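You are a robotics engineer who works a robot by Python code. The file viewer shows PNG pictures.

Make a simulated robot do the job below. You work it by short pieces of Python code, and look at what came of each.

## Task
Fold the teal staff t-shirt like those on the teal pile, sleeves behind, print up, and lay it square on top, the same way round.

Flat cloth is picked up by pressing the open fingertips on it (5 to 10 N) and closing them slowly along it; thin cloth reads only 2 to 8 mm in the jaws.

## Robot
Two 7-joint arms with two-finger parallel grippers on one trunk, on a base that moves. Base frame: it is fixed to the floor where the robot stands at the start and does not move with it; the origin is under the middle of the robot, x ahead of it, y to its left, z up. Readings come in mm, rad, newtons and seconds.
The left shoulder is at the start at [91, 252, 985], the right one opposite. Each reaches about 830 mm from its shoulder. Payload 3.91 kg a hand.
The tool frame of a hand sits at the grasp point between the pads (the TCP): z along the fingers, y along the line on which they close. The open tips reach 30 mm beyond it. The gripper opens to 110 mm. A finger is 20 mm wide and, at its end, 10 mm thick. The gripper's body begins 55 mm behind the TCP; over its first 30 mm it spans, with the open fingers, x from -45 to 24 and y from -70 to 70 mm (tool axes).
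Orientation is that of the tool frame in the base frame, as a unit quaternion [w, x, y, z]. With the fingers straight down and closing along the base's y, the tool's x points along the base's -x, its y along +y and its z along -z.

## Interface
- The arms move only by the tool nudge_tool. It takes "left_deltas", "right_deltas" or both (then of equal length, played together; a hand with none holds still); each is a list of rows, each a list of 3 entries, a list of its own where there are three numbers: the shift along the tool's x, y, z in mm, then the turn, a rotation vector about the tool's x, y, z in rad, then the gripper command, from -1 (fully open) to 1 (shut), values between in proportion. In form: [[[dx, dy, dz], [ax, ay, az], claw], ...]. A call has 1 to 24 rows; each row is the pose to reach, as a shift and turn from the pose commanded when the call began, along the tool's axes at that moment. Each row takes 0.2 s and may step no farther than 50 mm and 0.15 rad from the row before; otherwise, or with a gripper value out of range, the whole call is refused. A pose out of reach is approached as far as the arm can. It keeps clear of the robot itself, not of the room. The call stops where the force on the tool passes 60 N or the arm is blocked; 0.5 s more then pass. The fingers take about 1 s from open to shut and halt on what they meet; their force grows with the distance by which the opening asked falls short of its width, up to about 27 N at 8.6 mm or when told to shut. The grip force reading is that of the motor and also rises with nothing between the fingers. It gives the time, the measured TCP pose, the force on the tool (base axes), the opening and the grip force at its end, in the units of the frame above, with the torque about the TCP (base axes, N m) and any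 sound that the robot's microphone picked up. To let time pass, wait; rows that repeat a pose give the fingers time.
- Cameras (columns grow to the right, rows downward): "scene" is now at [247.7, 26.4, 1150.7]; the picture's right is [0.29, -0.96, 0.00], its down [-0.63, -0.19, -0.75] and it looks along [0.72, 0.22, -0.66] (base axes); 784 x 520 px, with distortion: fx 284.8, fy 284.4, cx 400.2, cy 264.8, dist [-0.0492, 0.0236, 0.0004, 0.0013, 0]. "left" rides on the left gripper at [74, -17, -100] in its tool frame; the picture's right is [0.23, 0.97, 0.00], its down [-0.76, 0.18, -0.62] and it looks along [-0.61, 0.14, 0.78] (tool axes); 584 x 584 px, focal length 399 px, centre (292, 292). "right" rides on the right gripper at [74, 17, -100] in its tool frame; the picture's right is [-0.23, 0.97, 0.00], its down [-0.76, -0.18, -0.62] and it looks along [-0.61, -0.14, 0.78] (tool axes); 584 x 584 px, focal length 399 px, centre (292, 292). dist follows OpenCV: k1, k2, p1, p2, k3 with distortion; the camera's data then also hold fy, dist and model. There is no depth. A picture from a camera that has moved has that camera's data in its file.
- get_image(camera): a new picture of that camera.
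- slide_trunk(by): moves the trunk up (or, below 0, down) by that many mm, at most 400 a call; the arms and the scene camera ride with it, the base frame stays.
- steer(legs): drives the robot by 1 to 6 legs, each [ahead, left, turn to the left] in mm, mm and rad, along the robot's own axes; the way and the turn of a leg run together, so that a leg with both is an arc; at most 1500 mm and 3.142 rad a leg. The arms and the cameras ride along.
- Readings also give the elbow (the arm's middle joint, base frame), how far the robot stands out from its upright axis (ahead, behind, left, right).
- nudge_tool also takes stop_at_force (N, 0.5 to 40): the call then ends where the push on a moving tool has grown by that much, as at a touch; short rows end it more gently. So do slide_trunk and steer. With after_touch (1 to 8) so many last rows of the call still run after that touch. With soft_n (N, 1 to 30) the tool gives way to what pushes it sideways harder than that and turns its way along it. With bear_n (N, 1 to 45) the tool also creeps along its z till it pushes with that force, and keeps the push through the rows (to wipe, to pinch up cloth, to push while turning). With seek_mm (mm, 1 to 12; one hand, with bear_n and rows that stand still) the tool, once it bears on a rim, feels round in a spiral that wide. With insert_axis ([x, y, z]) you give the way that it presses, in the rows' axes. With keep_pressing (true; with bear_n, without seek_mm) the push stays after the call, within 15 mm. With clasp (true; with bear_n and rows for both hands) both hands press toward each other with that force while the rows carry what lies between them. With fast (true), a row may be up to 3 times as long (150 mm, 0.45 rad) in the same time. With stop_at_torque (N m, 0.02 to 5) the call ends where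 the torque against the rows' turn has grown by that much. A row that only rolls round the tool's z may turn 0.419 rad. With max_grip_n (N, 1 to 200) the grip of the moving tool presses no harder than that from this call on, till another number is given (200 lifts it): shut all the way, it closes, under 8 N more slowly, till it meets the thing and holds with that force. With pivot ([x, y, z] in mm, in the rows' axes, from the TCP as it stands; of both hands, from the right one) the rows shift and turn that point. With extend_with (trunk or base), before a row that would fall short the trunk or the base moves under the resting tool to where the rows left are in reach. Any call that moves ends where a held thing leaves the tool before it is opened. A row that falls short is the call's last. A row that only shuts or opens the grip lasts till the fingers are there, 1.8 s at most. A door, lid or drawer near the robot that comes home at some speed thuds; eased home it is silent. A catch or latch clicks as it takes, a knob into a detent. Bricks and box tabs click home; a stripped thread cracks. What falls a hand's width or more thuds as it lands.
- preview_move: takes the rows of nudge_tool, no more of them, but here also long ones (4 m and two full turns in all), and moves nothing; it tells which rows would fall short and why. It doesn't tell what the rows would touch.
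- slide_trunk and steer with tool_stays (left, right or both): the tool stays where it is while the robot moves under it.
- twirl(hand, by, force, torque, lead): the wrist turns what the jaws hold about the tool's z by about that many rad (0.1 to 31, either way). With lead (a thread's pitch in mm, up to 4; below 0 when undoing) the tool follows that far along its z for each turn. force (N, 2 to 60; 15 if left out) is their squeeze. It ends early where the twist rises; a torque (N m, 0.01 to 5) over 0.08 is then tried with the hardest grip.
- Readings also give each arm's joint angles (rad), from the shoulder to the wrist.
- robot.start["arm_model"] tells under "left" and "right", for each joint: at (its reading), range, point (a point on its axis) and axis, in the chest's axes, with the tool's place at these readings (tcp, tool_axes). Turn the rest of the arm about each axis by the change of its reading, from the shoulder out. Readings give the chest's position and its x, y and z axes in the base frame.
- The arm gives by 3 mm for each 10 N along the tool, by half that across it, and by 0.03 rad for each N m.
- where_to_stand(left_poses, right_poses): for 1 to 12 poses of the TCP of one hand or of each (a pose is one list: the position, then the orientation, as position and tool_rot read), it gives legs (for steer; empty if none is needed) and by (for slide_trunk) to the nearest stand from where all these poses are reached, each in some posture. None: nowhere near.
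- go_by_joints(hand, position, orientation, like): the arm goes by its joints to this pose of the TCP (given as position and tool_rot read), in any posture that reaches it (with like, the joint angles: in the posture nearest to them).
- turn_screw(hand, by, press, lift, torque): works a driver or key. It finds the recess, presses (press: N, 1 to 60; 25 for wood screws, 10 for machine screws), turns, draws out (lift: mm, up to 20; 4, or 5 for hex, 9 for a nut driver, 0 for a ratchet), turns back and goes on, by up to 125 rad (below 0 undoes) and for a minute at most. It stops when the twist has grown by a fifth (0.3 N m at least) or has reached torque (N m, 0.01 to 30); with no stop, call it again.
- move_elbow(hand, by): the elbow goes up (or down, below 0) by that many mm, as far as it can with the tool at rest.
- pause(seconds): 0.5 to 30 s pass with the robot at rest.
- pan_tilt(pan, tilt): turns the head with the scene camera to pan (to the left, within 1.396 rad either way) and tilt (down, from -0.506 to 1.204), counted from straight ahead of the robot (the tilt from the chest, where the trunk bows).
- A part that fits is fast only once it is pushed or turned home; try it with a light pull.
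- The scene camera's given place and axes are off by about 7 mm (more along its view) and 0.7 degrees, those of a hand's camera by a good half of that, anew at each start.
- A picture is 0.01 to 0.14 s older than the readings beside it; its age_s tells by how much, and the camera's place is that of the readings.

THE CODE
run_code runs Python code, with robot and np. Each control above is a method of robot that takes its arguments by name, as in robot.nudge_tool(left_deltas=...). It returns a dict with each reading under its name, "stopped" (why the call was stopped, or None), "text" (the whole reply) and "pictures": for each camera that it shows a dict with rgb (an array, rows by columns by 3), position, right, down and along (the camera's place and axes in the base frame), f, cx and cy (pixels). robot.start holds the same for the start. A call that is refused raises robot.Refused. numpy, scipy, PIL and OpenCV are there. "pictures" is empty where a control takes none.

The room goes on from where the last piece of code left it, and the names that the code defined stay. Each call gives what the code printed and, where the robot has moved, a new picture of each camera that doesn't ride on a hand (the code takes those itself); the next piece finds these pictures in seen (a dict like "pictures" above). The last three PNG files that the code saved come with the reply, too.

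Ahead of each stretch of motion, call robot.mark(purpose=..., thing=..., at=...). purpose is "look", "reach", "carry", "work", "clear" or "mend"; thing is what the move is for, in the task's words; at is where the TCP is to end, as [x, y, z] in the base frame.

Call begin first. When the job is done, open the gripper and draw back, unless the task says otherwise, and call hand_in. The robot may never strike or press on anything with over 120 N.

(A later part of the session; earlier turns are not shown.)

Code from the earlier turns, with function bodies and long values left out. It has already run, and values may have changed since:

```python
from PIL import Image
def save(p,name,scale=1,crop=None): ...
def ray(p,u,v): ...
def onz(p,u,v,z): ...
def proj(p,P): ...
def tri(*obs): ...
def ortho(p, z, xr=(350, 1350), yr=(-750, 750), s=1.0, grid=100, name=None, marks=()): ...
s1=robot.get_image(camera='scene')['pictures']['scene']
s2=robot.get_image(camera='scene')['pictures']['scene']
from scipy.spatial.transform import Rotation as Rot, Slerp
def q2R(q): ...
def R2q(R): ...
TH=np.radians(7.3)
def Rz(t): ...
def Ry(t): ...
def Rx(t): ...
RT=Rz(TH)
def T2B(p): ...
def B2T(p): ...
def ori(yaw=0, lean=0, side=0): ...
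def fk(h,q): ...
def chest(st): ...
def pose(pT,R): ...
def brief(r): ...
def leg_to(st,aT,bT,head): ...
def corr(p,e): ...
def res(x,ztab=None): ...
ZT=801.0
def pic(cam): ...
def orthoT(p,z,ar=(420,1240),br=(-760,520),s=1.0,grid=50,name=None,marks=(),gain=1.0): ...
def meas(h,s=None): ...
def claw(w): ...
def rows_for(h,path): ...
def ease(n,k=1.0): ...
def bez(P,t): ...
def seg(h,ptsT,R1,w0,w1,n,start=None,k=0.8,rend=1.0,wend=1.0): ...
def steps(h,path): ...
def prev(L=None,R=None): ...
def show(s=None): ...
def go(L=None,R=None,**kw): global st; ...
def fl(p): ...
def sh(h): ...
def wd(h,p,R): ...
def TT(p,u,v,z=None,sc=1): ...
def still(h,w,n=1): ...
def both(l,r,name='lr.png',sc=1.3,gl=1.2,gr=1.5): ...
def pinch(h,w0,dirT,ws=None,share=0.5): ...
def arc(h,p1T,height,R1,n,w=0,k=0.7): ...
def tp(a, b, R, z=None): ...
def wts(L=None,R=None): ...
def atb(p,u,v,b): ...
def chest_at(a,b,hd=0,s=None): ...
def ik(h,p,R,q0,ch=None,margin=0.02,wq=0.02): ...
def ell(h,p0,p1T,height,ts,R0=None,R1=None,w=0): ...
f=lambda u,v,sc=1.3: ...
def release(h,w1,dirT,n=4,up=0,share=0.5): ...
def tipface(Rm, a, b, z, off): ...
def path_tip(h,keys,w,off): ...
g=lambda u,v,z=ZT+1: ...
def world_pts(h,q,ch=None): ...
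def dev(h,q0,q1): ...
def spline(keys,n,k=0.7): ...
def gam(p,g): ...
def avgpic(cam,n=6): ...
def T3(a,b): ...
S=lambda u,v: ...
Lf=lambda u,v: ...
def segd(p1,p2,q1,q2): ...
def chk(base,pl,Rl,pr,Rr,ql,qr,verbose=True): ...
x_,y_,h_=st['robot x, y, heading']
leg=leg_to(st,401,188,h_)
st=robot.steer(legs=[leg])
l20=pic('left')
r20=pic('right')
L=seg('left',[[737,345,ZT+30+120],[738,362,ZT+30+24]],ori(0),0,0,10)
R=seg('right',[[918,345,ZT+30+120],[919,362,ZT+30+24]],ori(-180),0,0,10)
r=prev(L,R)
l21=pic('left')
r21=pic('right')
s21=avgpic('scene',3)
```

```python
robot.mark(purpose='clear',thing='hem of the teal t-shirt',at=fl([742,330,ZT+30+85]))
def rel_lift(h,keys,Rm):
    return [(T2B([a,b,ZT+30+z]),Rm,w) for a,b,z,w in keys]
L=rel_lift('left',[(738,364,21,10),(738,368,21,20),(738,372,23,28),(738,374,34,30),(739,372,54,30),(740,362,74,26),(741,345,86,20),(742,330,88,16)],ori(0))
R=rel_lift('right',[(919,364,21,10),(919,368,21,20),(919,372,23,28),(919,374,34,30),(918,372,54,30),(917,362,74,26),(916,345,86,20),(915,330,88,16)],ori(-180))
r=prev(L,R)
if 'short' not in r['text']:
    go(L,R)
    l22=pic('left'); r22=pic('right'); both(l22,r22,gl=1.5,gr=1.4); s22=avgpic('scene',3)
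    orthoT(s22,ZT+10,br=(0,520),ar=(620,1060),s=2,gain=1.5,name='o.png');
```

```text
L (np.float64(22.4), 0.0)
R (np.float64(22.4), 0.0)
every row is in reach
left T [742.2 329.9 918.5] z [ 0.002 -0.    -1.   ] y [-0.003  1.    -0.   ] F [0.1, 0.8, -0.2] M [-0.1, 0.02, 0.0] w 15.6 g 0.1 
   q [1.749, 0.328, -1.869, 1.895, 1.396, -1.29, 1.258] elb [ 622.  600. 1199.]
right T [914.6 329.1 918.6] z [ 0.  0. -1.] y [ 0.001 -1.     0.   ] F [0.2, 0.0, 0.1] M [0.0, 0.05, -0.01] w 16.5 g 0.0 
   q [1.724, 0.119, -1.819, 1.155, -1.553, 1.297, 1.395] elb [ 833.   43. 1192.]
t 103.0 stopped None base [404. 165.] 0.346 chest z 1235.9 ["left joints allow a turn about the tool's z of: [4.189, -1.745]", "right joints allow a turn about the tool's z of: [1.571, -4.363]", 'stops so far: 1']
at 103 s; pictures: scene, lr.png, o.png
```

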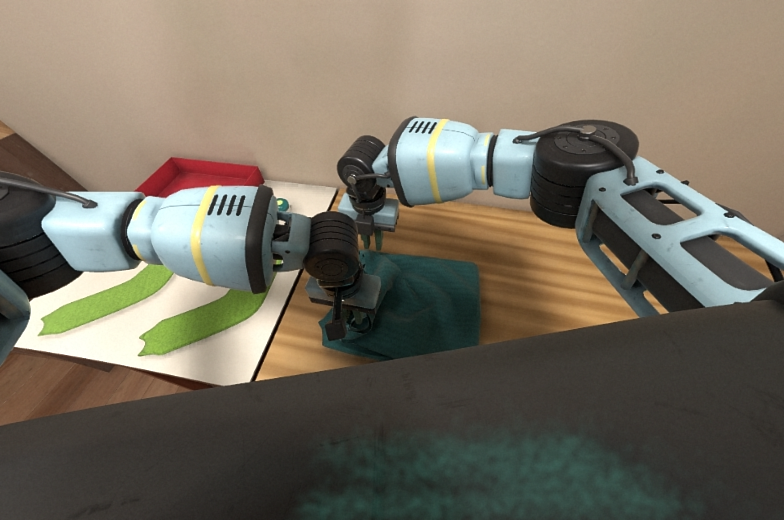

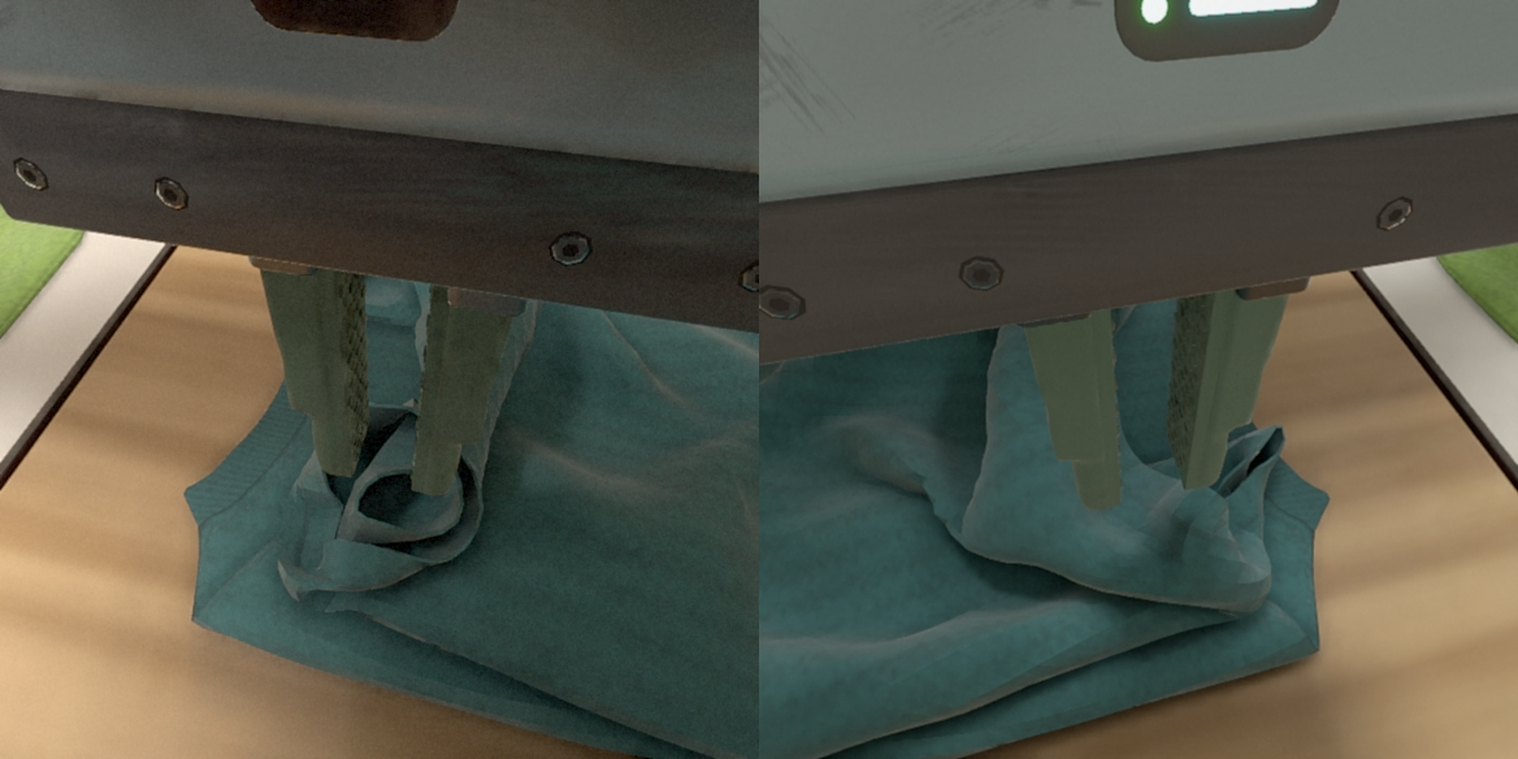

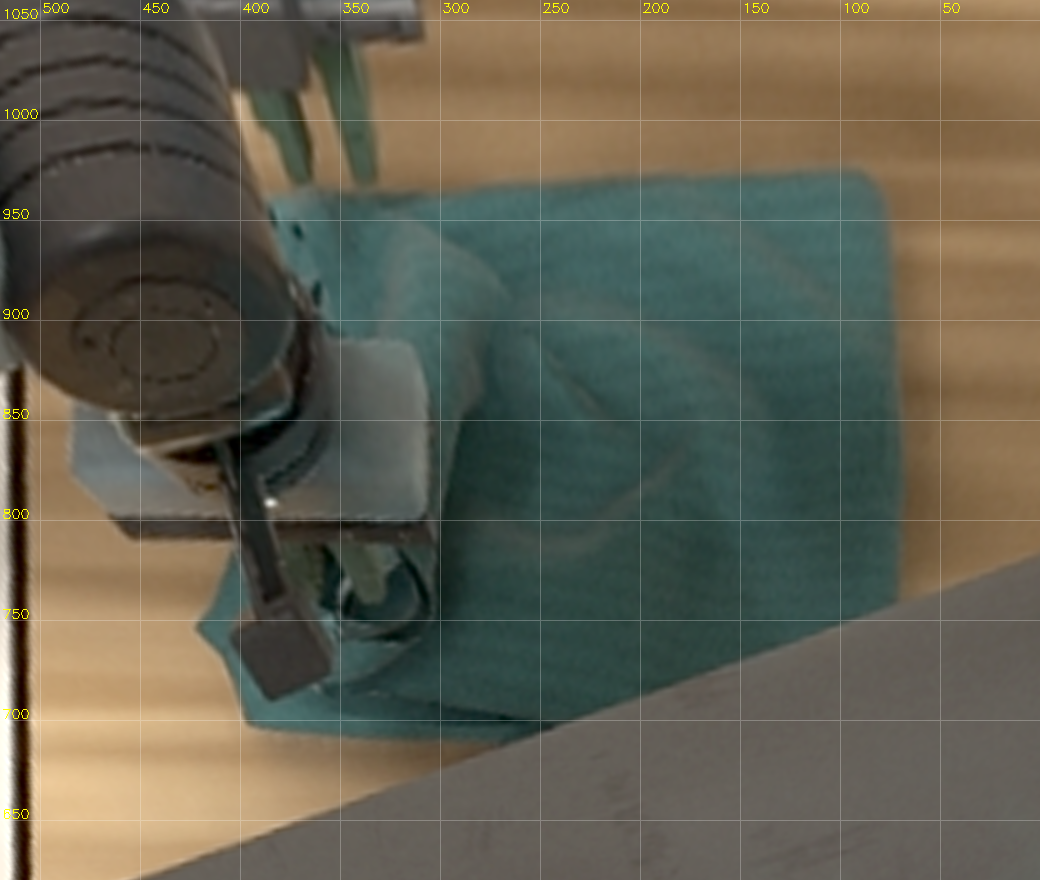

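```python
def sweep(h,keys,n,w,fo,k=0.5):
    return [(T2B(tp(a,b,fo(l,s),ZT+z)),fo(l,s),w) for a,b,z,l,s in spline(keys,n,k)]
foL=lambda l,s: ori(0,l,s); foR=lambda l,s: ori(-180,l,-s)
kL=[(742,330,88,0,0),(756,275,78,7,9),(766,246,50,12,16),(768,256,27,13,18)]
kR=[(915,330,88,0,0),(908,275,78,0,9),(902,240,52,0,16),(900,248,29,0,18)]
L=sweep('left',kL,8,12,foL); R=sweep('right',kR,8,12,foR)
bs=[270,286,303,320,337,354,371,388,404,418,428,433,432]
zs=[26,25,24,23,22,21,20,19,19,20,26,42,64]
L+=[(T2B(tp(768-0.10*(b-256),b,foL(13,18),ZT+z)),foL(13,18),12) for b,z in zip(bs,zs)]
R+=[(T2B(tp(900+0.06*(b-256),b-4,foR(0,18),ZT+z+(1 if b<330 else 0))),foR(0,18),12) for b,z in zip(bs,zs)]
r=prev(L,R)
if 'short' not in r['text']:
    robot.mark(purpose='work',thing='smooth the hem of the teal t-shirt',at=[float(v) for v in L[-1][0]])
    go(L,R)
    l22=pic('left'); r22=pic('right'); both(l22,r22,gl=1.5,gr=1.4); s22=avgpic('scene',3)
    orthoT(s22,ZT+10,br=(0,520),ar=(620,1060),s=2,gain=1.5,name='o.png');
```

```text
L (np.float64(24.4), 0.084)
R (np.float64(26.7), 0.068)
every row is in reach
left T [744.  422.8 892.1] z [ 0.214  0.305 -0.928] y [-0.073  0.952  0.296] F [0.7, 0.5, -1.0] M [-0.02, 0.07, 0.02] w 11.7 g 0.0 
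   q [1.873, 0.361, -2.161, 2.009, 1.061, -1.309, 1.499] elb [ 616.  613. 1231.]
right T [910.1 418.8 893. ] z [-0.     0.313 -0.95 ] y [ 0.002 -0.95  -0.313] F [-0.2, -0.3, 0.0] M [0.05, -0.03, -0.01] w 12.3 g 0.0 
   q [1.593, 0.005, -1.712, 0.963, -1.593, 1.018, 1.3] elb [ 812.   77. 1151.]
t 107.9 stopped None base [404. 165.] 0.346 chest z 1235.7 ["left joints allow a turn about the tool's z of: [4.712, -2.269]", "right joints allow a turn about the tool's z of: [1.571, -4.189]", 'stops so far: 1']
at 108 s; pictures: scene, lr.png, o.png
```

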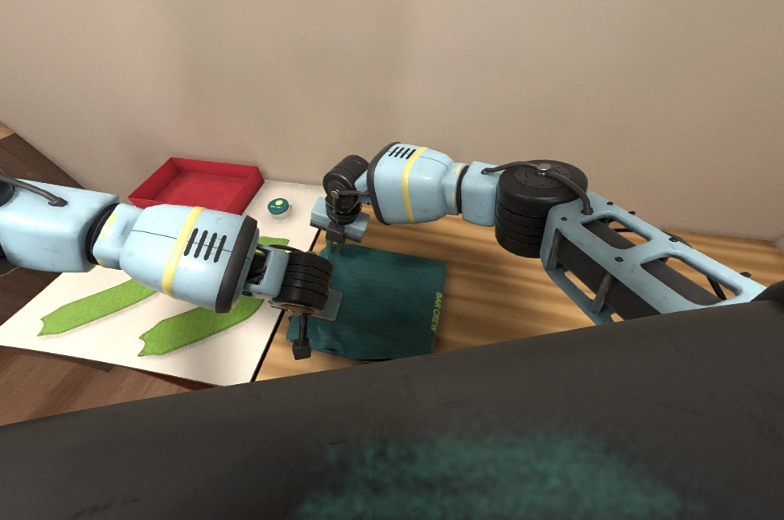

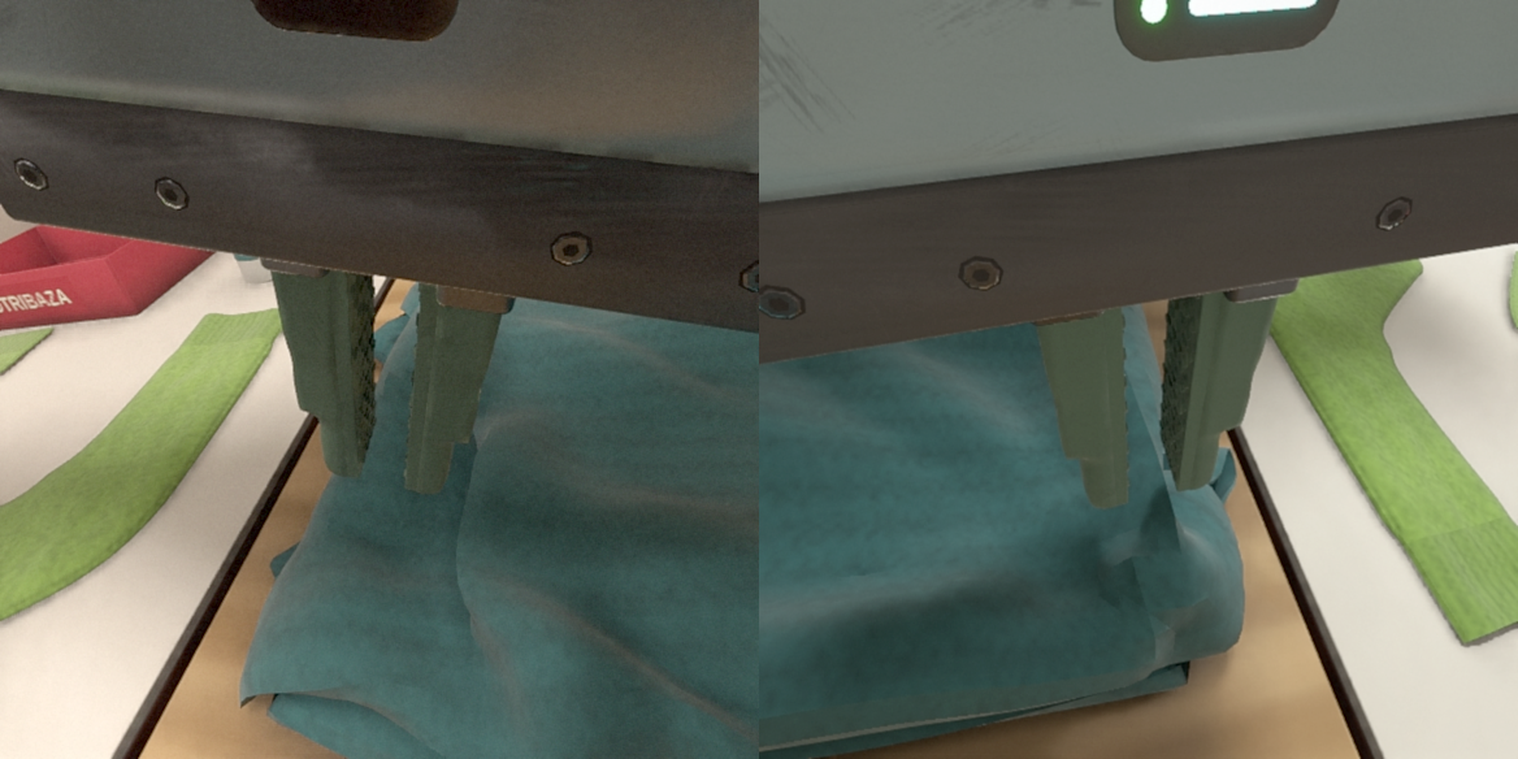

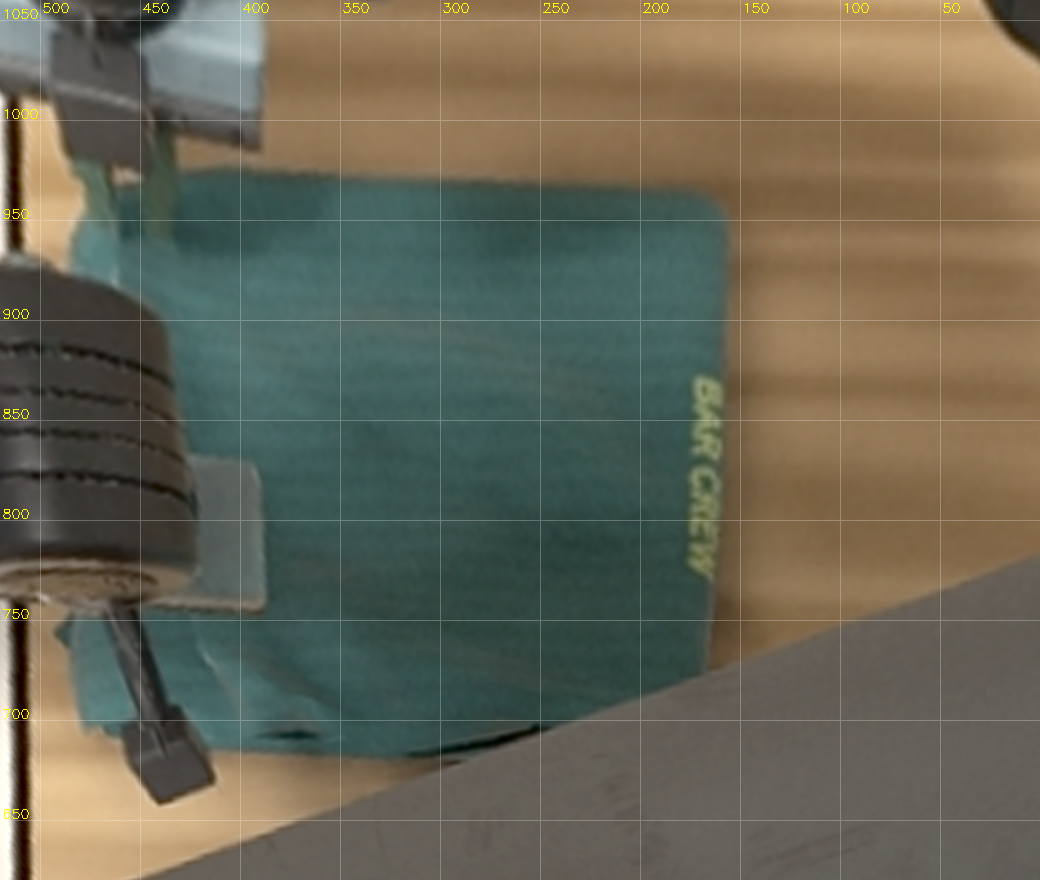

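```python
def hands(c,yaw,lean,half,z,pitch=0):
    # c: centre (a,b) of the grip line; yaw 0: right hand is at +a; lean toward the right hand's side
    u=Rz(np.radians(yaw))@np.array([1.,0,0]); c=np.array([c[0],c[1],0.])
    Q=RT@Rot.from_rotvec(u*np.radians(pitch)).as_matrix()@RT.T
    Rl=Q@ori(yaw,lean); Rr=Q@ori(yaw-180,-lean)
    pl=c-half*u; pr=c+half*u
    return tp(pl[0],pl[1],Rl,z),Rl,tp(pr[0],pr[1],Rr,z),Rr
def swivel_minb(S,W):
    d=np.linalg.norm(W-S); n=(W-S)/d; x=(334**2-309**2+d*d)/(2*d); rr=np.sqrt(max(0,334**2-x*x))
    return (S+n*x)[1]-rr*np.sqrt(1-n[1]**2)
def sim(base,H,ql,qr):
    pl,Rl,pr,Rr=H; ch=chest_at(*base)
    a=ik('left',T2B(pl),Rl,ql,ch); b=ik('right',T2B(pr),Rr,qr,ch)
    A=[a[3][1],a[3][3],a[3][5],pl]; B=[b[3][1],b[3][3],b[3][5],pr]
    d=min(segd(A[i],A[i+1],B[j],B[j+1]) for i in range(3) for j in range(3))
    hd=np.array([base[0],base[1],1390.])+Rz(np.radians(base[2]))@np.array([110.,0,0])
    dh=min(segd(X[i],X[i+1],hd,hd-[0,0,150]) for X in (A,B) for i in (1,2))
    print(base,'L',a[0].round(1),round(a[1]),round(np.linalg.norm(A[2]-A[0])),'| R',b[0].round(1),round(b[1]),round(np.linalg.norm(B[2]-B[0])),'elb',B[1].round(),'minb',round(swivel_minb(B[0],B[2])),'gap',round(d),'head',round(dh))
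    return a[0],b[0]
ql=np.array(st['left_joint angles']); qr=np.array(st['right_joint angles'])
B3=(230,200,12); P1=(130,-110,-20); P2=(340,-110,-20)
for base,H in [(B3,hands((822,190),0,27,105,815)),(B3,hands((815,230),0,27,105,950)),(B3,hands((790,250),-15,27,105,1100)),(B3,hands((740,220),-35,27,105,1200)),(B3,hands((700,120),-58,27,105,1230)),
               (P1,hands((470,-483),-90,27,105,1230)),(P1,hands((540,-483),-90,27,105,1170)),(P1,hands((640,-483),-90,27,105,1090)),(P2,hands((640,-483),-90,27,105,1090)),(P2,hands((760,-483),-90,27,105,980)),(P2,hands((855,-483),-90,27,105,875))]:
    ql,qr=sim(base,H,ql,qr)
```

```text
(230, 200, 12) L [ 1.6 -0.1 -2.   1.4  0.9 -1.1  1.6] 0 535 | R [ 1.6  0.2 -2.   0.9 -1.9  0.9  1.2] 0 604 elb [ 635.   -8. 1148.] minb -20 gap 164 head 296
(230, 200, 12) L [ 1.9  0.1 -1.9  1.7  1.1 -1.2  1.6] 0 469 | R [ 1.8  0.2 -1.9  1.1 -1.9  1.1  1.2] 0 580 elb [ 645.  -11. 1226.] minb -20 gap 168 head 275
(230, 200, 12) L [ 2.1  0.3 -1.7  1.9  1.4 -1.3  1.2] 0 419 | R [ 2.1  0.2 -1.8  1.2 -1.7  1.4  1.4] 0 565 elb [ 636.  -15. 1310.] minb -19 gap 182 head 267
(230, 200, 12) L [ 2.2  0.4 -1.5  1.9  1.7 -1.3  0.7] 0 418 | R [ 2.3  0.3 -1.8  1.4 -1.6  1.7  1.8] 0 528 elb [ 613.  -62. 1374.] minb -63 gap 187 head 261
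(230, 200, 12) L [ 2.1  0.3 -1.3  1.7  1.8 -1.4  0.3] 0 461 | R [ 2.5  0.7 -1.8  1.7 -1.4  1.9  2.2] 0 463 elb [ 577. -164. 1391.] minb -166 gap 187 head 265
(130, -110, -20) L [ 2.2  0.1 -1.4  1.6  1.8 -1.3  0.3] 0 496 | R [ 2.5  0.8 -1.9  1.7 -1.5  1.9  2. ] 0 461 elb [ 198. -627. 1379.] minb -641 gap 187 head 261
(130, -110, -20) L [ 2.   0.1 -1.4  1.5  1.7 -1.3  0.2] 0 512 | R [ 2.3  0.6 -1.9  1.5 -1.6  1.8  2. ] 0 503 elb [ 255. -606. 1357.] minb -619 gap 187 head 314
(130, -110, -20) L [ 1.9  0.1 -1.5  1.2  1.7 -1.2 -0.2] 0 562 | R [ 2.1  0.4 -1.9  1.  -1.7  1.6  1.9] 0 584 elb [ 337. -546. 1306.] minb -555 gap 187 head 362
(340, -110, -20) L [ 1.9  0.1 -1.5  1.8  1.5 -1.2  0.6] 0 441 | R [ 2.3  0.9 -2.   2.  -1.7  1.7  2.3] 0 384 elb [ 386. -661. 1318.] minb -670 gap 187 head 233
(340, -110, -20) L [ 1.7  0.2 -1.6  1.5  1.4 -1.   0.2] 0 503 | R [ 2.   0.6 -2.   1.6 -1.8  1.5  2.2] 0 498 elb [ 493. -613. 1268.] minb -622 gap 187 head 328
(340, -110, -20) L [ 1.5  0.1 -1.6  1.   1.5 -0.9 -0.3] 0 585 | R [ 1.7  0.3 -2.   0.8 -1.8  1.3  1.9] 0 608 elb [ 570. -521. 1184.] minb -527 gap 187 head 363
at 108 s; pictures: none, as the robot has not moved
```

```python
for u,v in ((1175,835),(1085,690),(968,497)): print('skirt',TT(s2,u/2,v/2,z=0))
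for u,v in ((960,802),(1135,970)): print('skirt',TT(s1,u/2,v/2,z=0))
robot.mark(purpose='reach',thing='cross fold of the teal t-shirt',at=fl([717,190,ZT+45]))
leg=leg_to(st,235,195,TH+np.radians(12)); print(leg)
st=robot.steer(legs=[leg]); show()
cmd={h:meas(h) for h in ('left','right')}
s23=avgpic('scene',4); l23=pic('left'); r23=pic('right'); both(l23,r23,gl=1.4,gr=1.4)
orthoT(s23,ZT+12,br=(60,560),ar=(620,1040),s=2.4,gain=1.5,name='o.png');
```

```text
skirt [ 172.2 -725.3    0. ]
skirt [ 454.4 -721.1    0. ]
skirt [ 987.3 -721.1    0. ]
skirt [ 513.8 -737.3    0. ]
skirt [ 136.7 -730.3    0. ]
[-154.76165979927856, 74.80298763109197, -0.13615145436509435]
left T [606.2 402.2 892.4] z [ 0.254  0.274 -0.928] y [0.056 0.953 0.297] F [0.8, 0.7, -0.7] M [-0.05, 0.08, 0.02] w 11.7 g 0.1 
   q [1.874, 0.361, -2.161, 2.009, 1.061, -1.309, 1.499] elb [ 504.  608. 1231.]
right T [770.6 376.  893. ] z [ 0.04  0.31 -0.95] y [-0.125 -0.942 -0.312] F [-0.3, -0.4, -0.1] M [0.06, -0.04, -0.01] w 12.3 g 0.0 
   q [1.593, 0.005, -1.712, 0.965, -1.593, 1.018, 1.3] elb [ 628.   51. 1152.]
t 109.9 stopped None base [234. 196.] 0.214 chest z 1235.7 ['stops so far: 1']
at 110 s; pictures: scene, lr.png, o.png
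```

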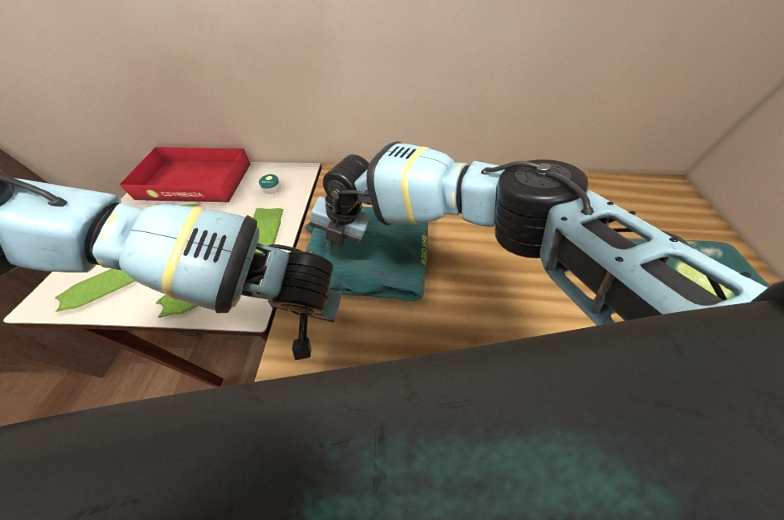

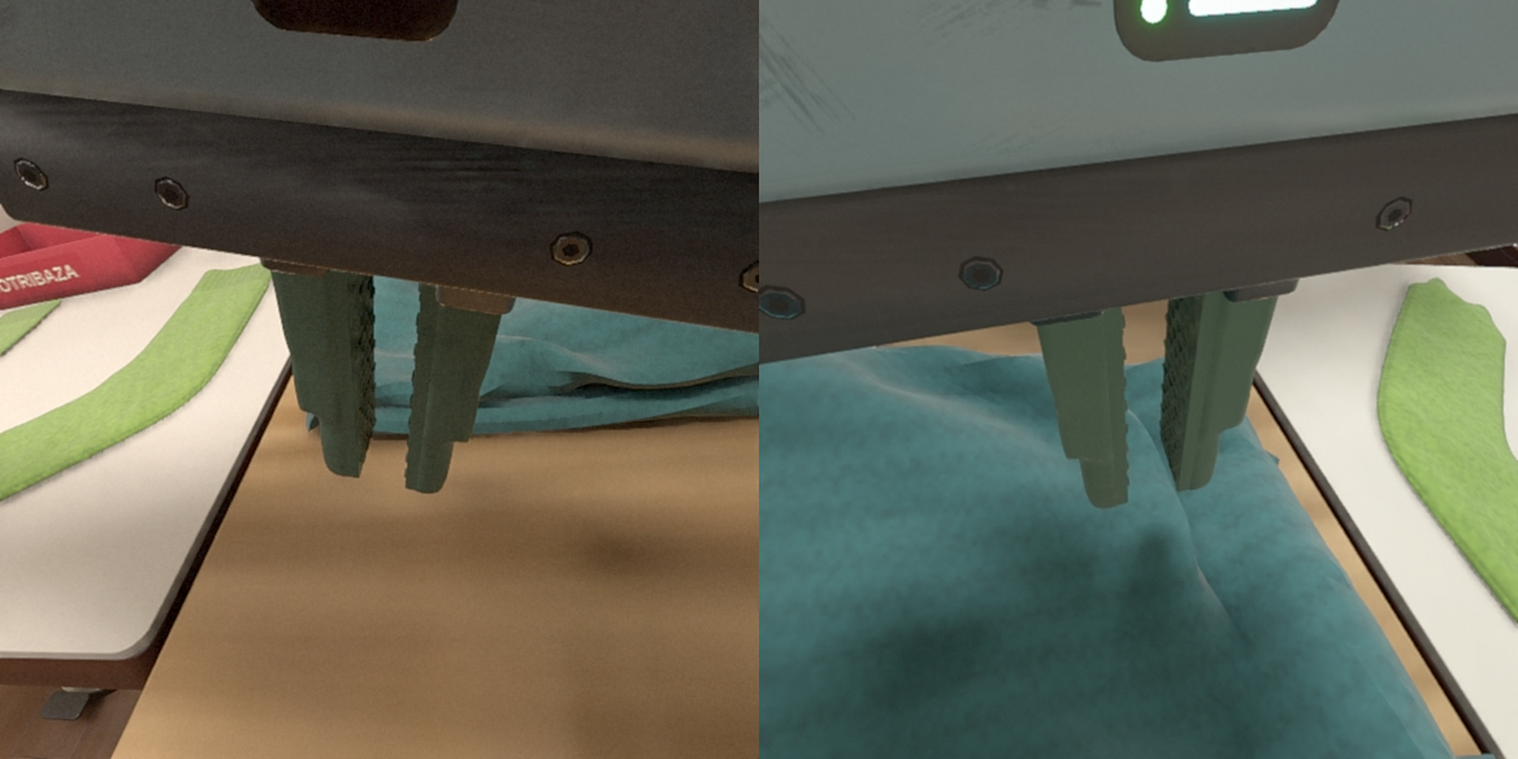

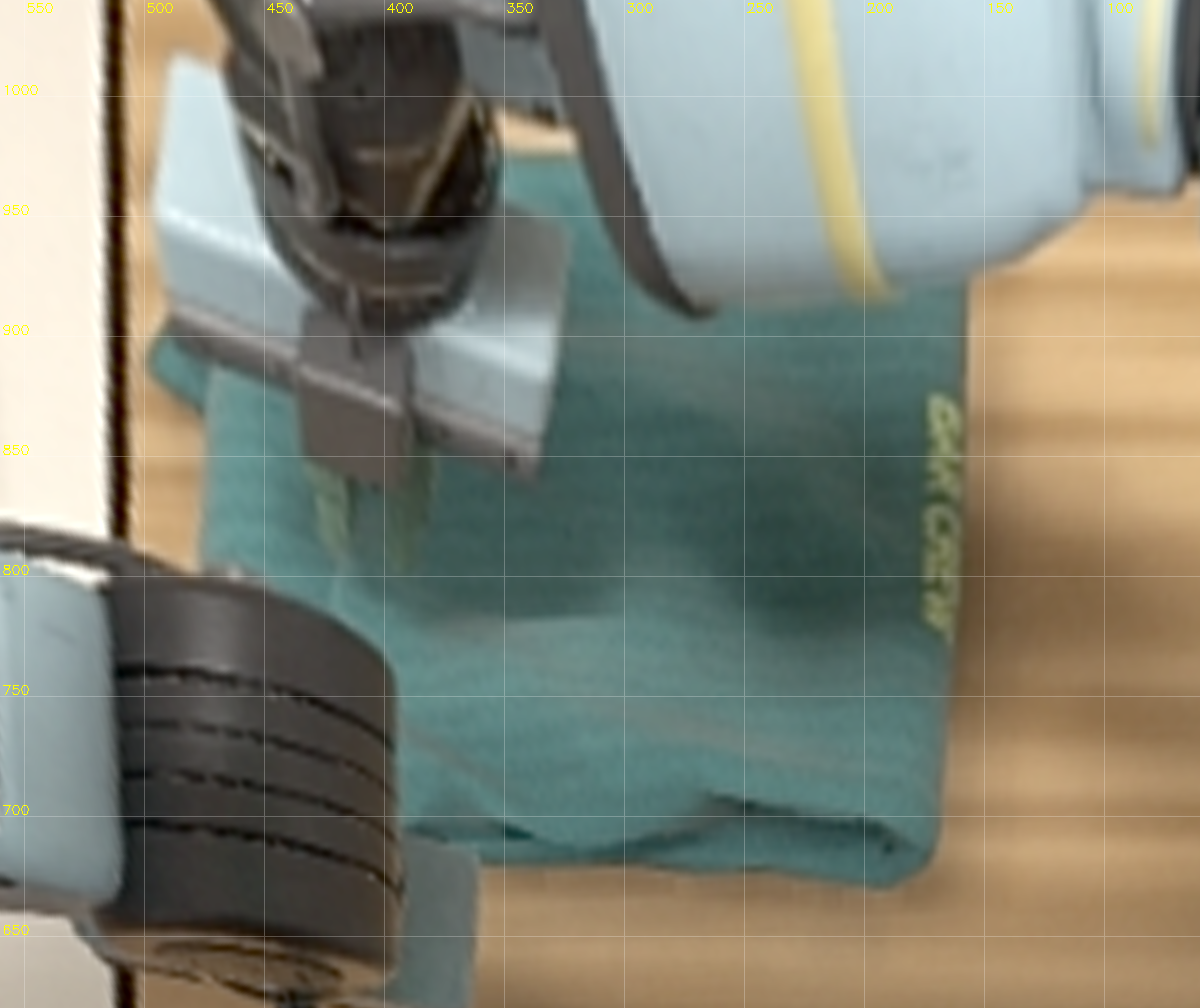

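```python
pl,Rl,pr,Rr=hands((822,184),-3,27,105,ZT+55)
L=seg('left',[[660,280,905],pl],Rl,12,32,11)
R=seg('right',[[850,270,915],pr],Rr,12,32,11)
r=prev(L,R)
if 'short' not in r['text']:
    go(L,R)
    s24=avgpic('scene',4); l24=avgpic('left',3); r24=avgpic('right',3); both(l24,r24,gl=1.4,gr=1.4)
    a=orthoT(l24,ZT+12,ar=(650,850),br=(110,290),s=4,grid=20,gain=1.5)
    b=orthoT(r24,ZT+12,ar=(800,1000),br=(110,290),s=4,grid=20,gain=1.5)
    Image.fromarray(np.hstack([a,b])).save('o.png')
    orthoT(s24,ZT+12,br=(60,560),ar=(620,1040),s=2.4,gain=1.5,name='o2.png');
```

```text
L (np.float64(30.8), 0.05)
R (np.float64(32.1), 0.074)
every row is in reach
left T [703.5 190.4 883.2] z [ 0.453 -0.023 -0.891] y [0.051 0.999 0.   ] F [1.1, 0.5, -0.6] M [-0.05, 0.1, -0.02] w 31.5 g 0.1 
   q [1.689, -0.07, -1.977, 1.491, 0.948, -1.112, 1.566] elb [ 540.  466. 1176.]
right T [912.  179.2 882.8] z [ 0.45  -0.018 -0.893] y [-0.048 -0.999 -0.004] F [0.1, -0.7, -0.9] M [0.1, -0.03, 0.05] w 31.5 g 0.0 
   q [1.682, 0.264, -1.948, 1.031, -1.962, 0.955, 1.283] elb [ 646.  -35. 1176.]
t 112.6 stopped None base [234. 196.] 0.214 chest z 1236.1 ["left joints allow a turn about the tool's z of: [2.269, -2.269]", "right joints allow a turn about the tool's z of: [1.745, -4.363]", 'stops so far: 1']
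at 113 s; pictures: scene, lr.png, o.png, o2.png
```

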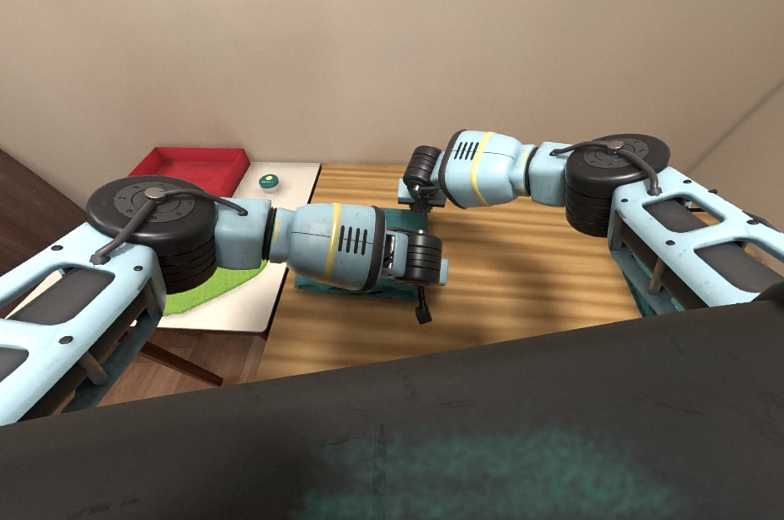

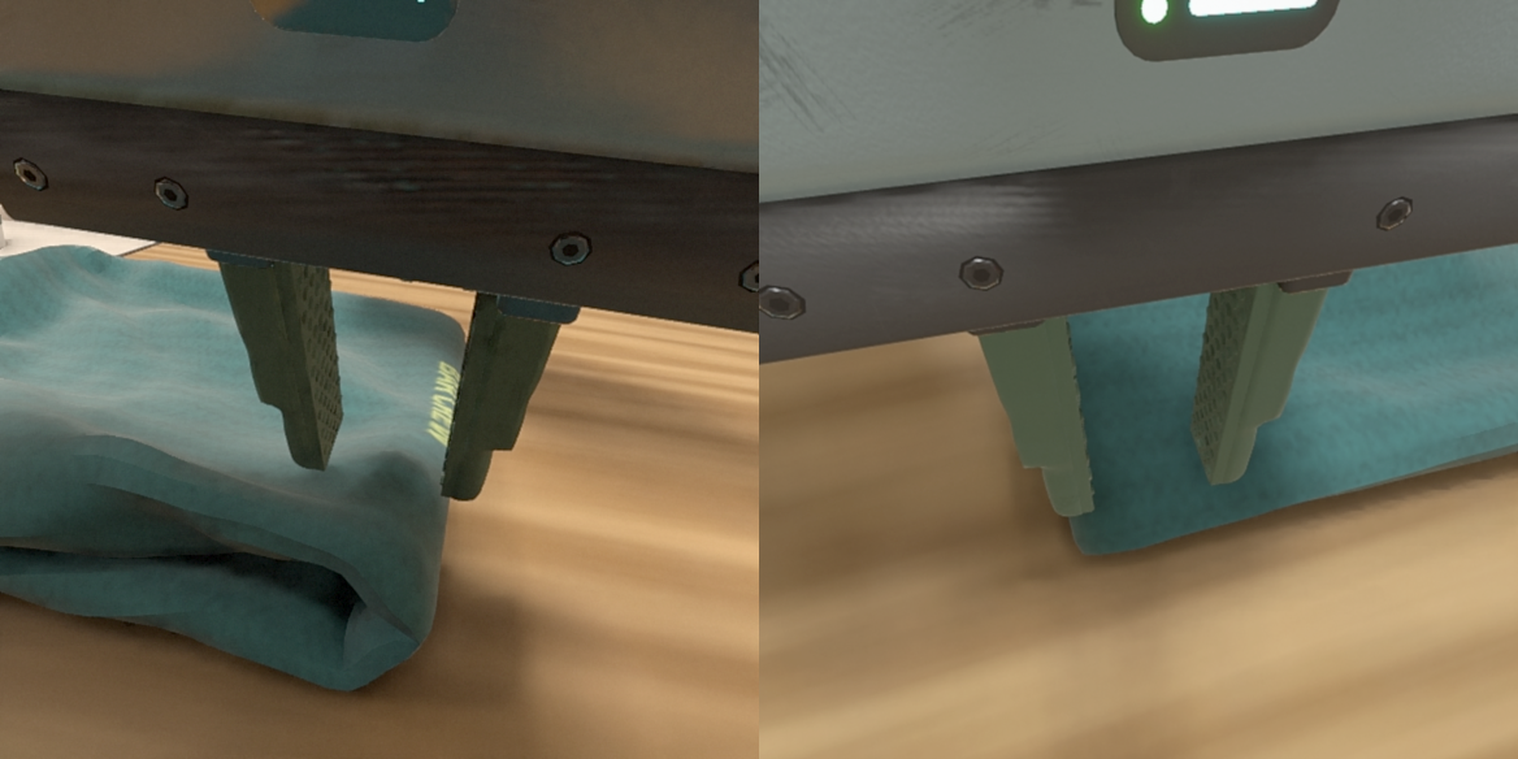

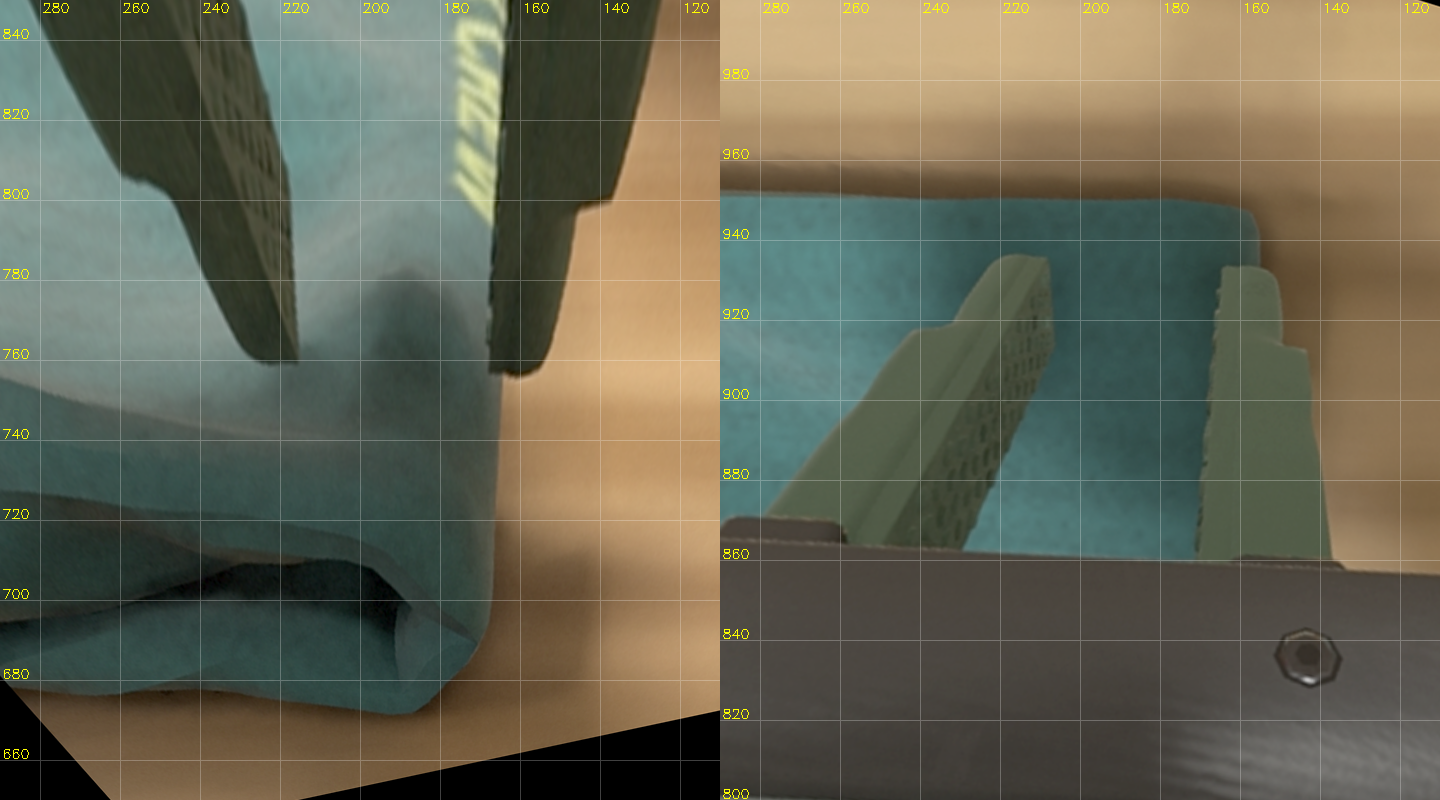

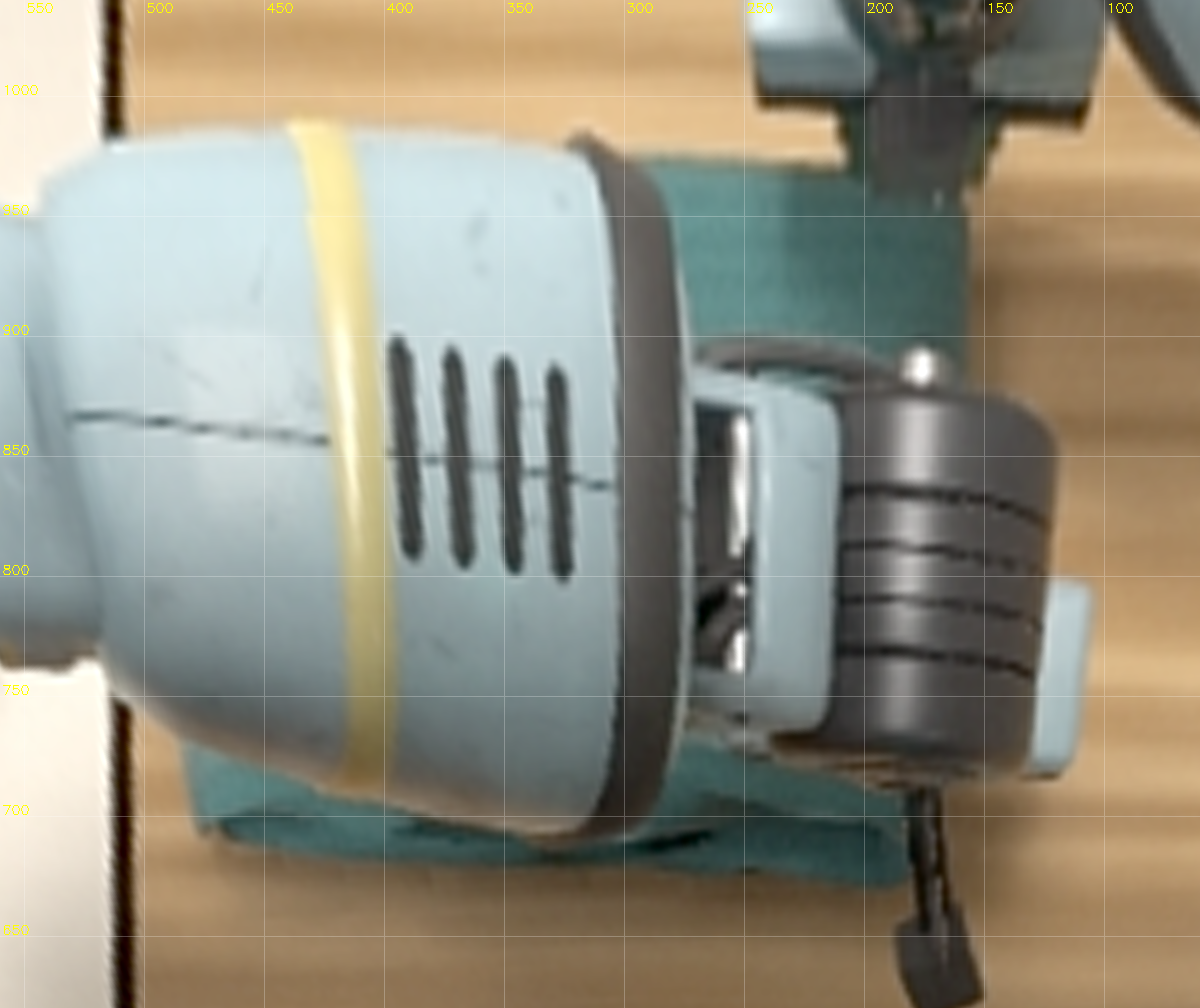

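```python
robot.mark(purpose='reach',thing='cross fold of the teal t-shirt',at=fl([706,195,ZT+40]))
pl,Rl,pr,Rr=hands((818,171.5),-3,27,102,ZT+22)
L=seg('left',[pl],Rl,32,40,4,wend=0.6); R=seg('right',[pr],Rr,32,40,4,wend=0.6)
go(L,R)
go(still('left',40,6),still('right',40,6),bear_n=5)
l25=avgpic('left',2); r25=avgpic('right',2); both(l25,r25,gl=1.4,gr=1.4)
```

```text
left T [702.2 177.3 850.2] z [ 0.453 -0.023 -0.891] y [0.051 0.999 0.   ] F [1.0, 0.5, -0.3] M [-0.05, 0.11, -0.02] w 39.3 g 0.1 
   q [1.611, -0.122, -2.002, 1.395, 0.902, -1.084, 1.564] elb [ 535.  448. 1151.]
right T [905.3 166.4 850.1] z [ 0.453 -0.019 -0.891] y [-0.05  -0.999 -0.004] F [0.1, -0.6, -1.0] M [0.08, -0.03, 0.03] w 38.4 g 0.0 
   q [1.632, 0.281, -1.969, 1.035, -2.018, 0.904, 1.325] elb [ 643.  -42. 1159.]
t 113.9 stopped None base [234. 196.] 0.214 chest z 1236.1 ["left joints allow a turn about the tool's z of: [1.745, -2.269]", "right joints allow a turn about the tool's z of: [1.745, -4.363]", 'stops so far: 1']
left T [706.5 176.7 839.9] z [ 0.451 -0.021 -0.892] y [0.051 0.999 0.002] F [0.4, 1.1, 1.2] M [-0.03, 0.1, -0.01] w 39.3 g 0.2 
   q [1.588, -0.133, -2.007, 1.351, 0.895, -1.065, 1.546] elb [ 533.  444. 1144.]
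right T [911.  166.6 839.4] z [ 0.453 -0.019 -0.891] y [-0.048 -0.999 -0.004] F [-0.3, -0.8, -0.2] M [0.11, -0.01, 0.06] w 38.4 g 0.1 
   q [1.604, 0.255, -1.962, 0.963, -2.004, 0.88, 1.283] elb [ 641.  -34. 1149.]
t 115.4 stopped None base [234. 196.] 0.214 chest z 1236.1 ["left joints allow a turn about the tool's z of: [1.745, -2.269]", "right joints allow a turn about the tool's z of: [1.92, -4.363]", 'stops so far: 1']
at 116 s; pictures: scene, lr.png
```

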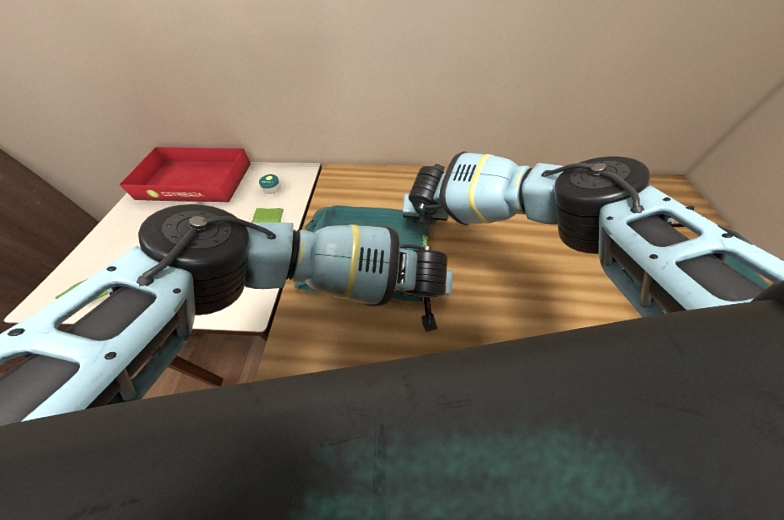

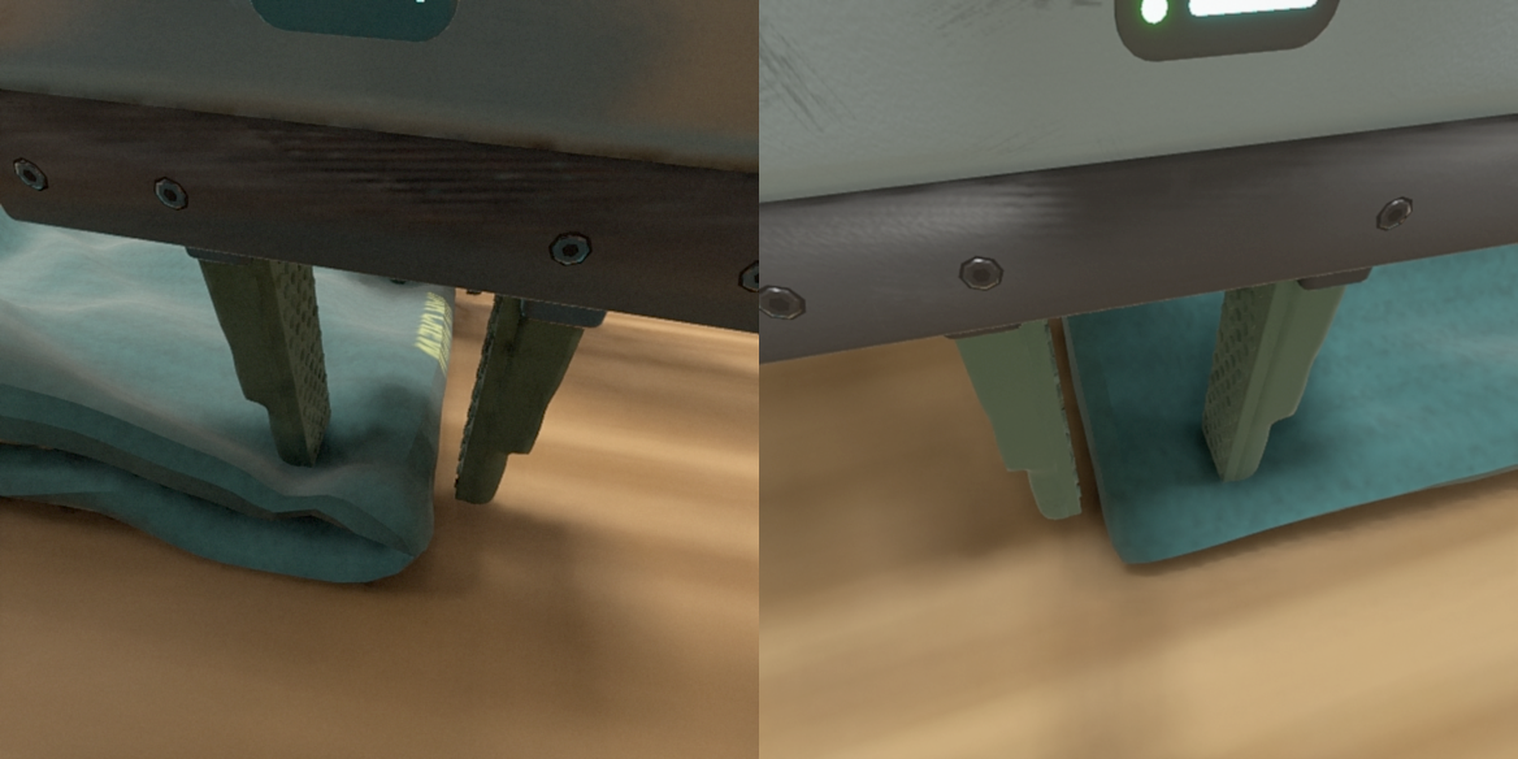

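```python
d=[0.052,0.9986,0]; ws=[40,40,40,35,30,24,18,12,6,0,0,0,0]
go(pinch('left',40,d,ws=ws,share=0.42),pinch('right',40,d,ws=ws,share=0.42),bear_n=5)
l26=avgpic('left',3); r26=avgpic('right',3); both(l26,r26,gl=1.5,gr=1.5)
```

```text
left T [709.7 191.1 838.3] z [ 0.458 -0.032 -0.889] y [ 0.057  0.998 -0.007] F [0.7, -1.7, 6.0] M [-0.05, 0.11, -0.01] w 6.6 g 23.1 
   q [1.587, -0.091, -2.007, 1.375, 0.873, -1.044, 1.539] elb [ 532.  459. 1143.]
right T [914.6 181.  835.6] z [ 0.46  -0.025 -0.888] y [-0.057 -0.998 -0.001] F [-0.4, -2.7, 4.9] M [0.05, -0.05, 0.05] w 7.5 g 3.8 
   q [1.581, 0.194, -1.951, 0.873, -1.993, 0.88, 1.262] elb [ 637.  -14. 1142.]
t 123.4 stopped None base [234. 196.] 0.214 chest z 1236.2 ["left joints allow a turn about the tool's z of: [1.92, -2.269]", "right joints allow a turn about the tool's z of: [1.92, -4.189]", 'stops so far: 1']
at 123 s; pictures: scene, lr.png
```

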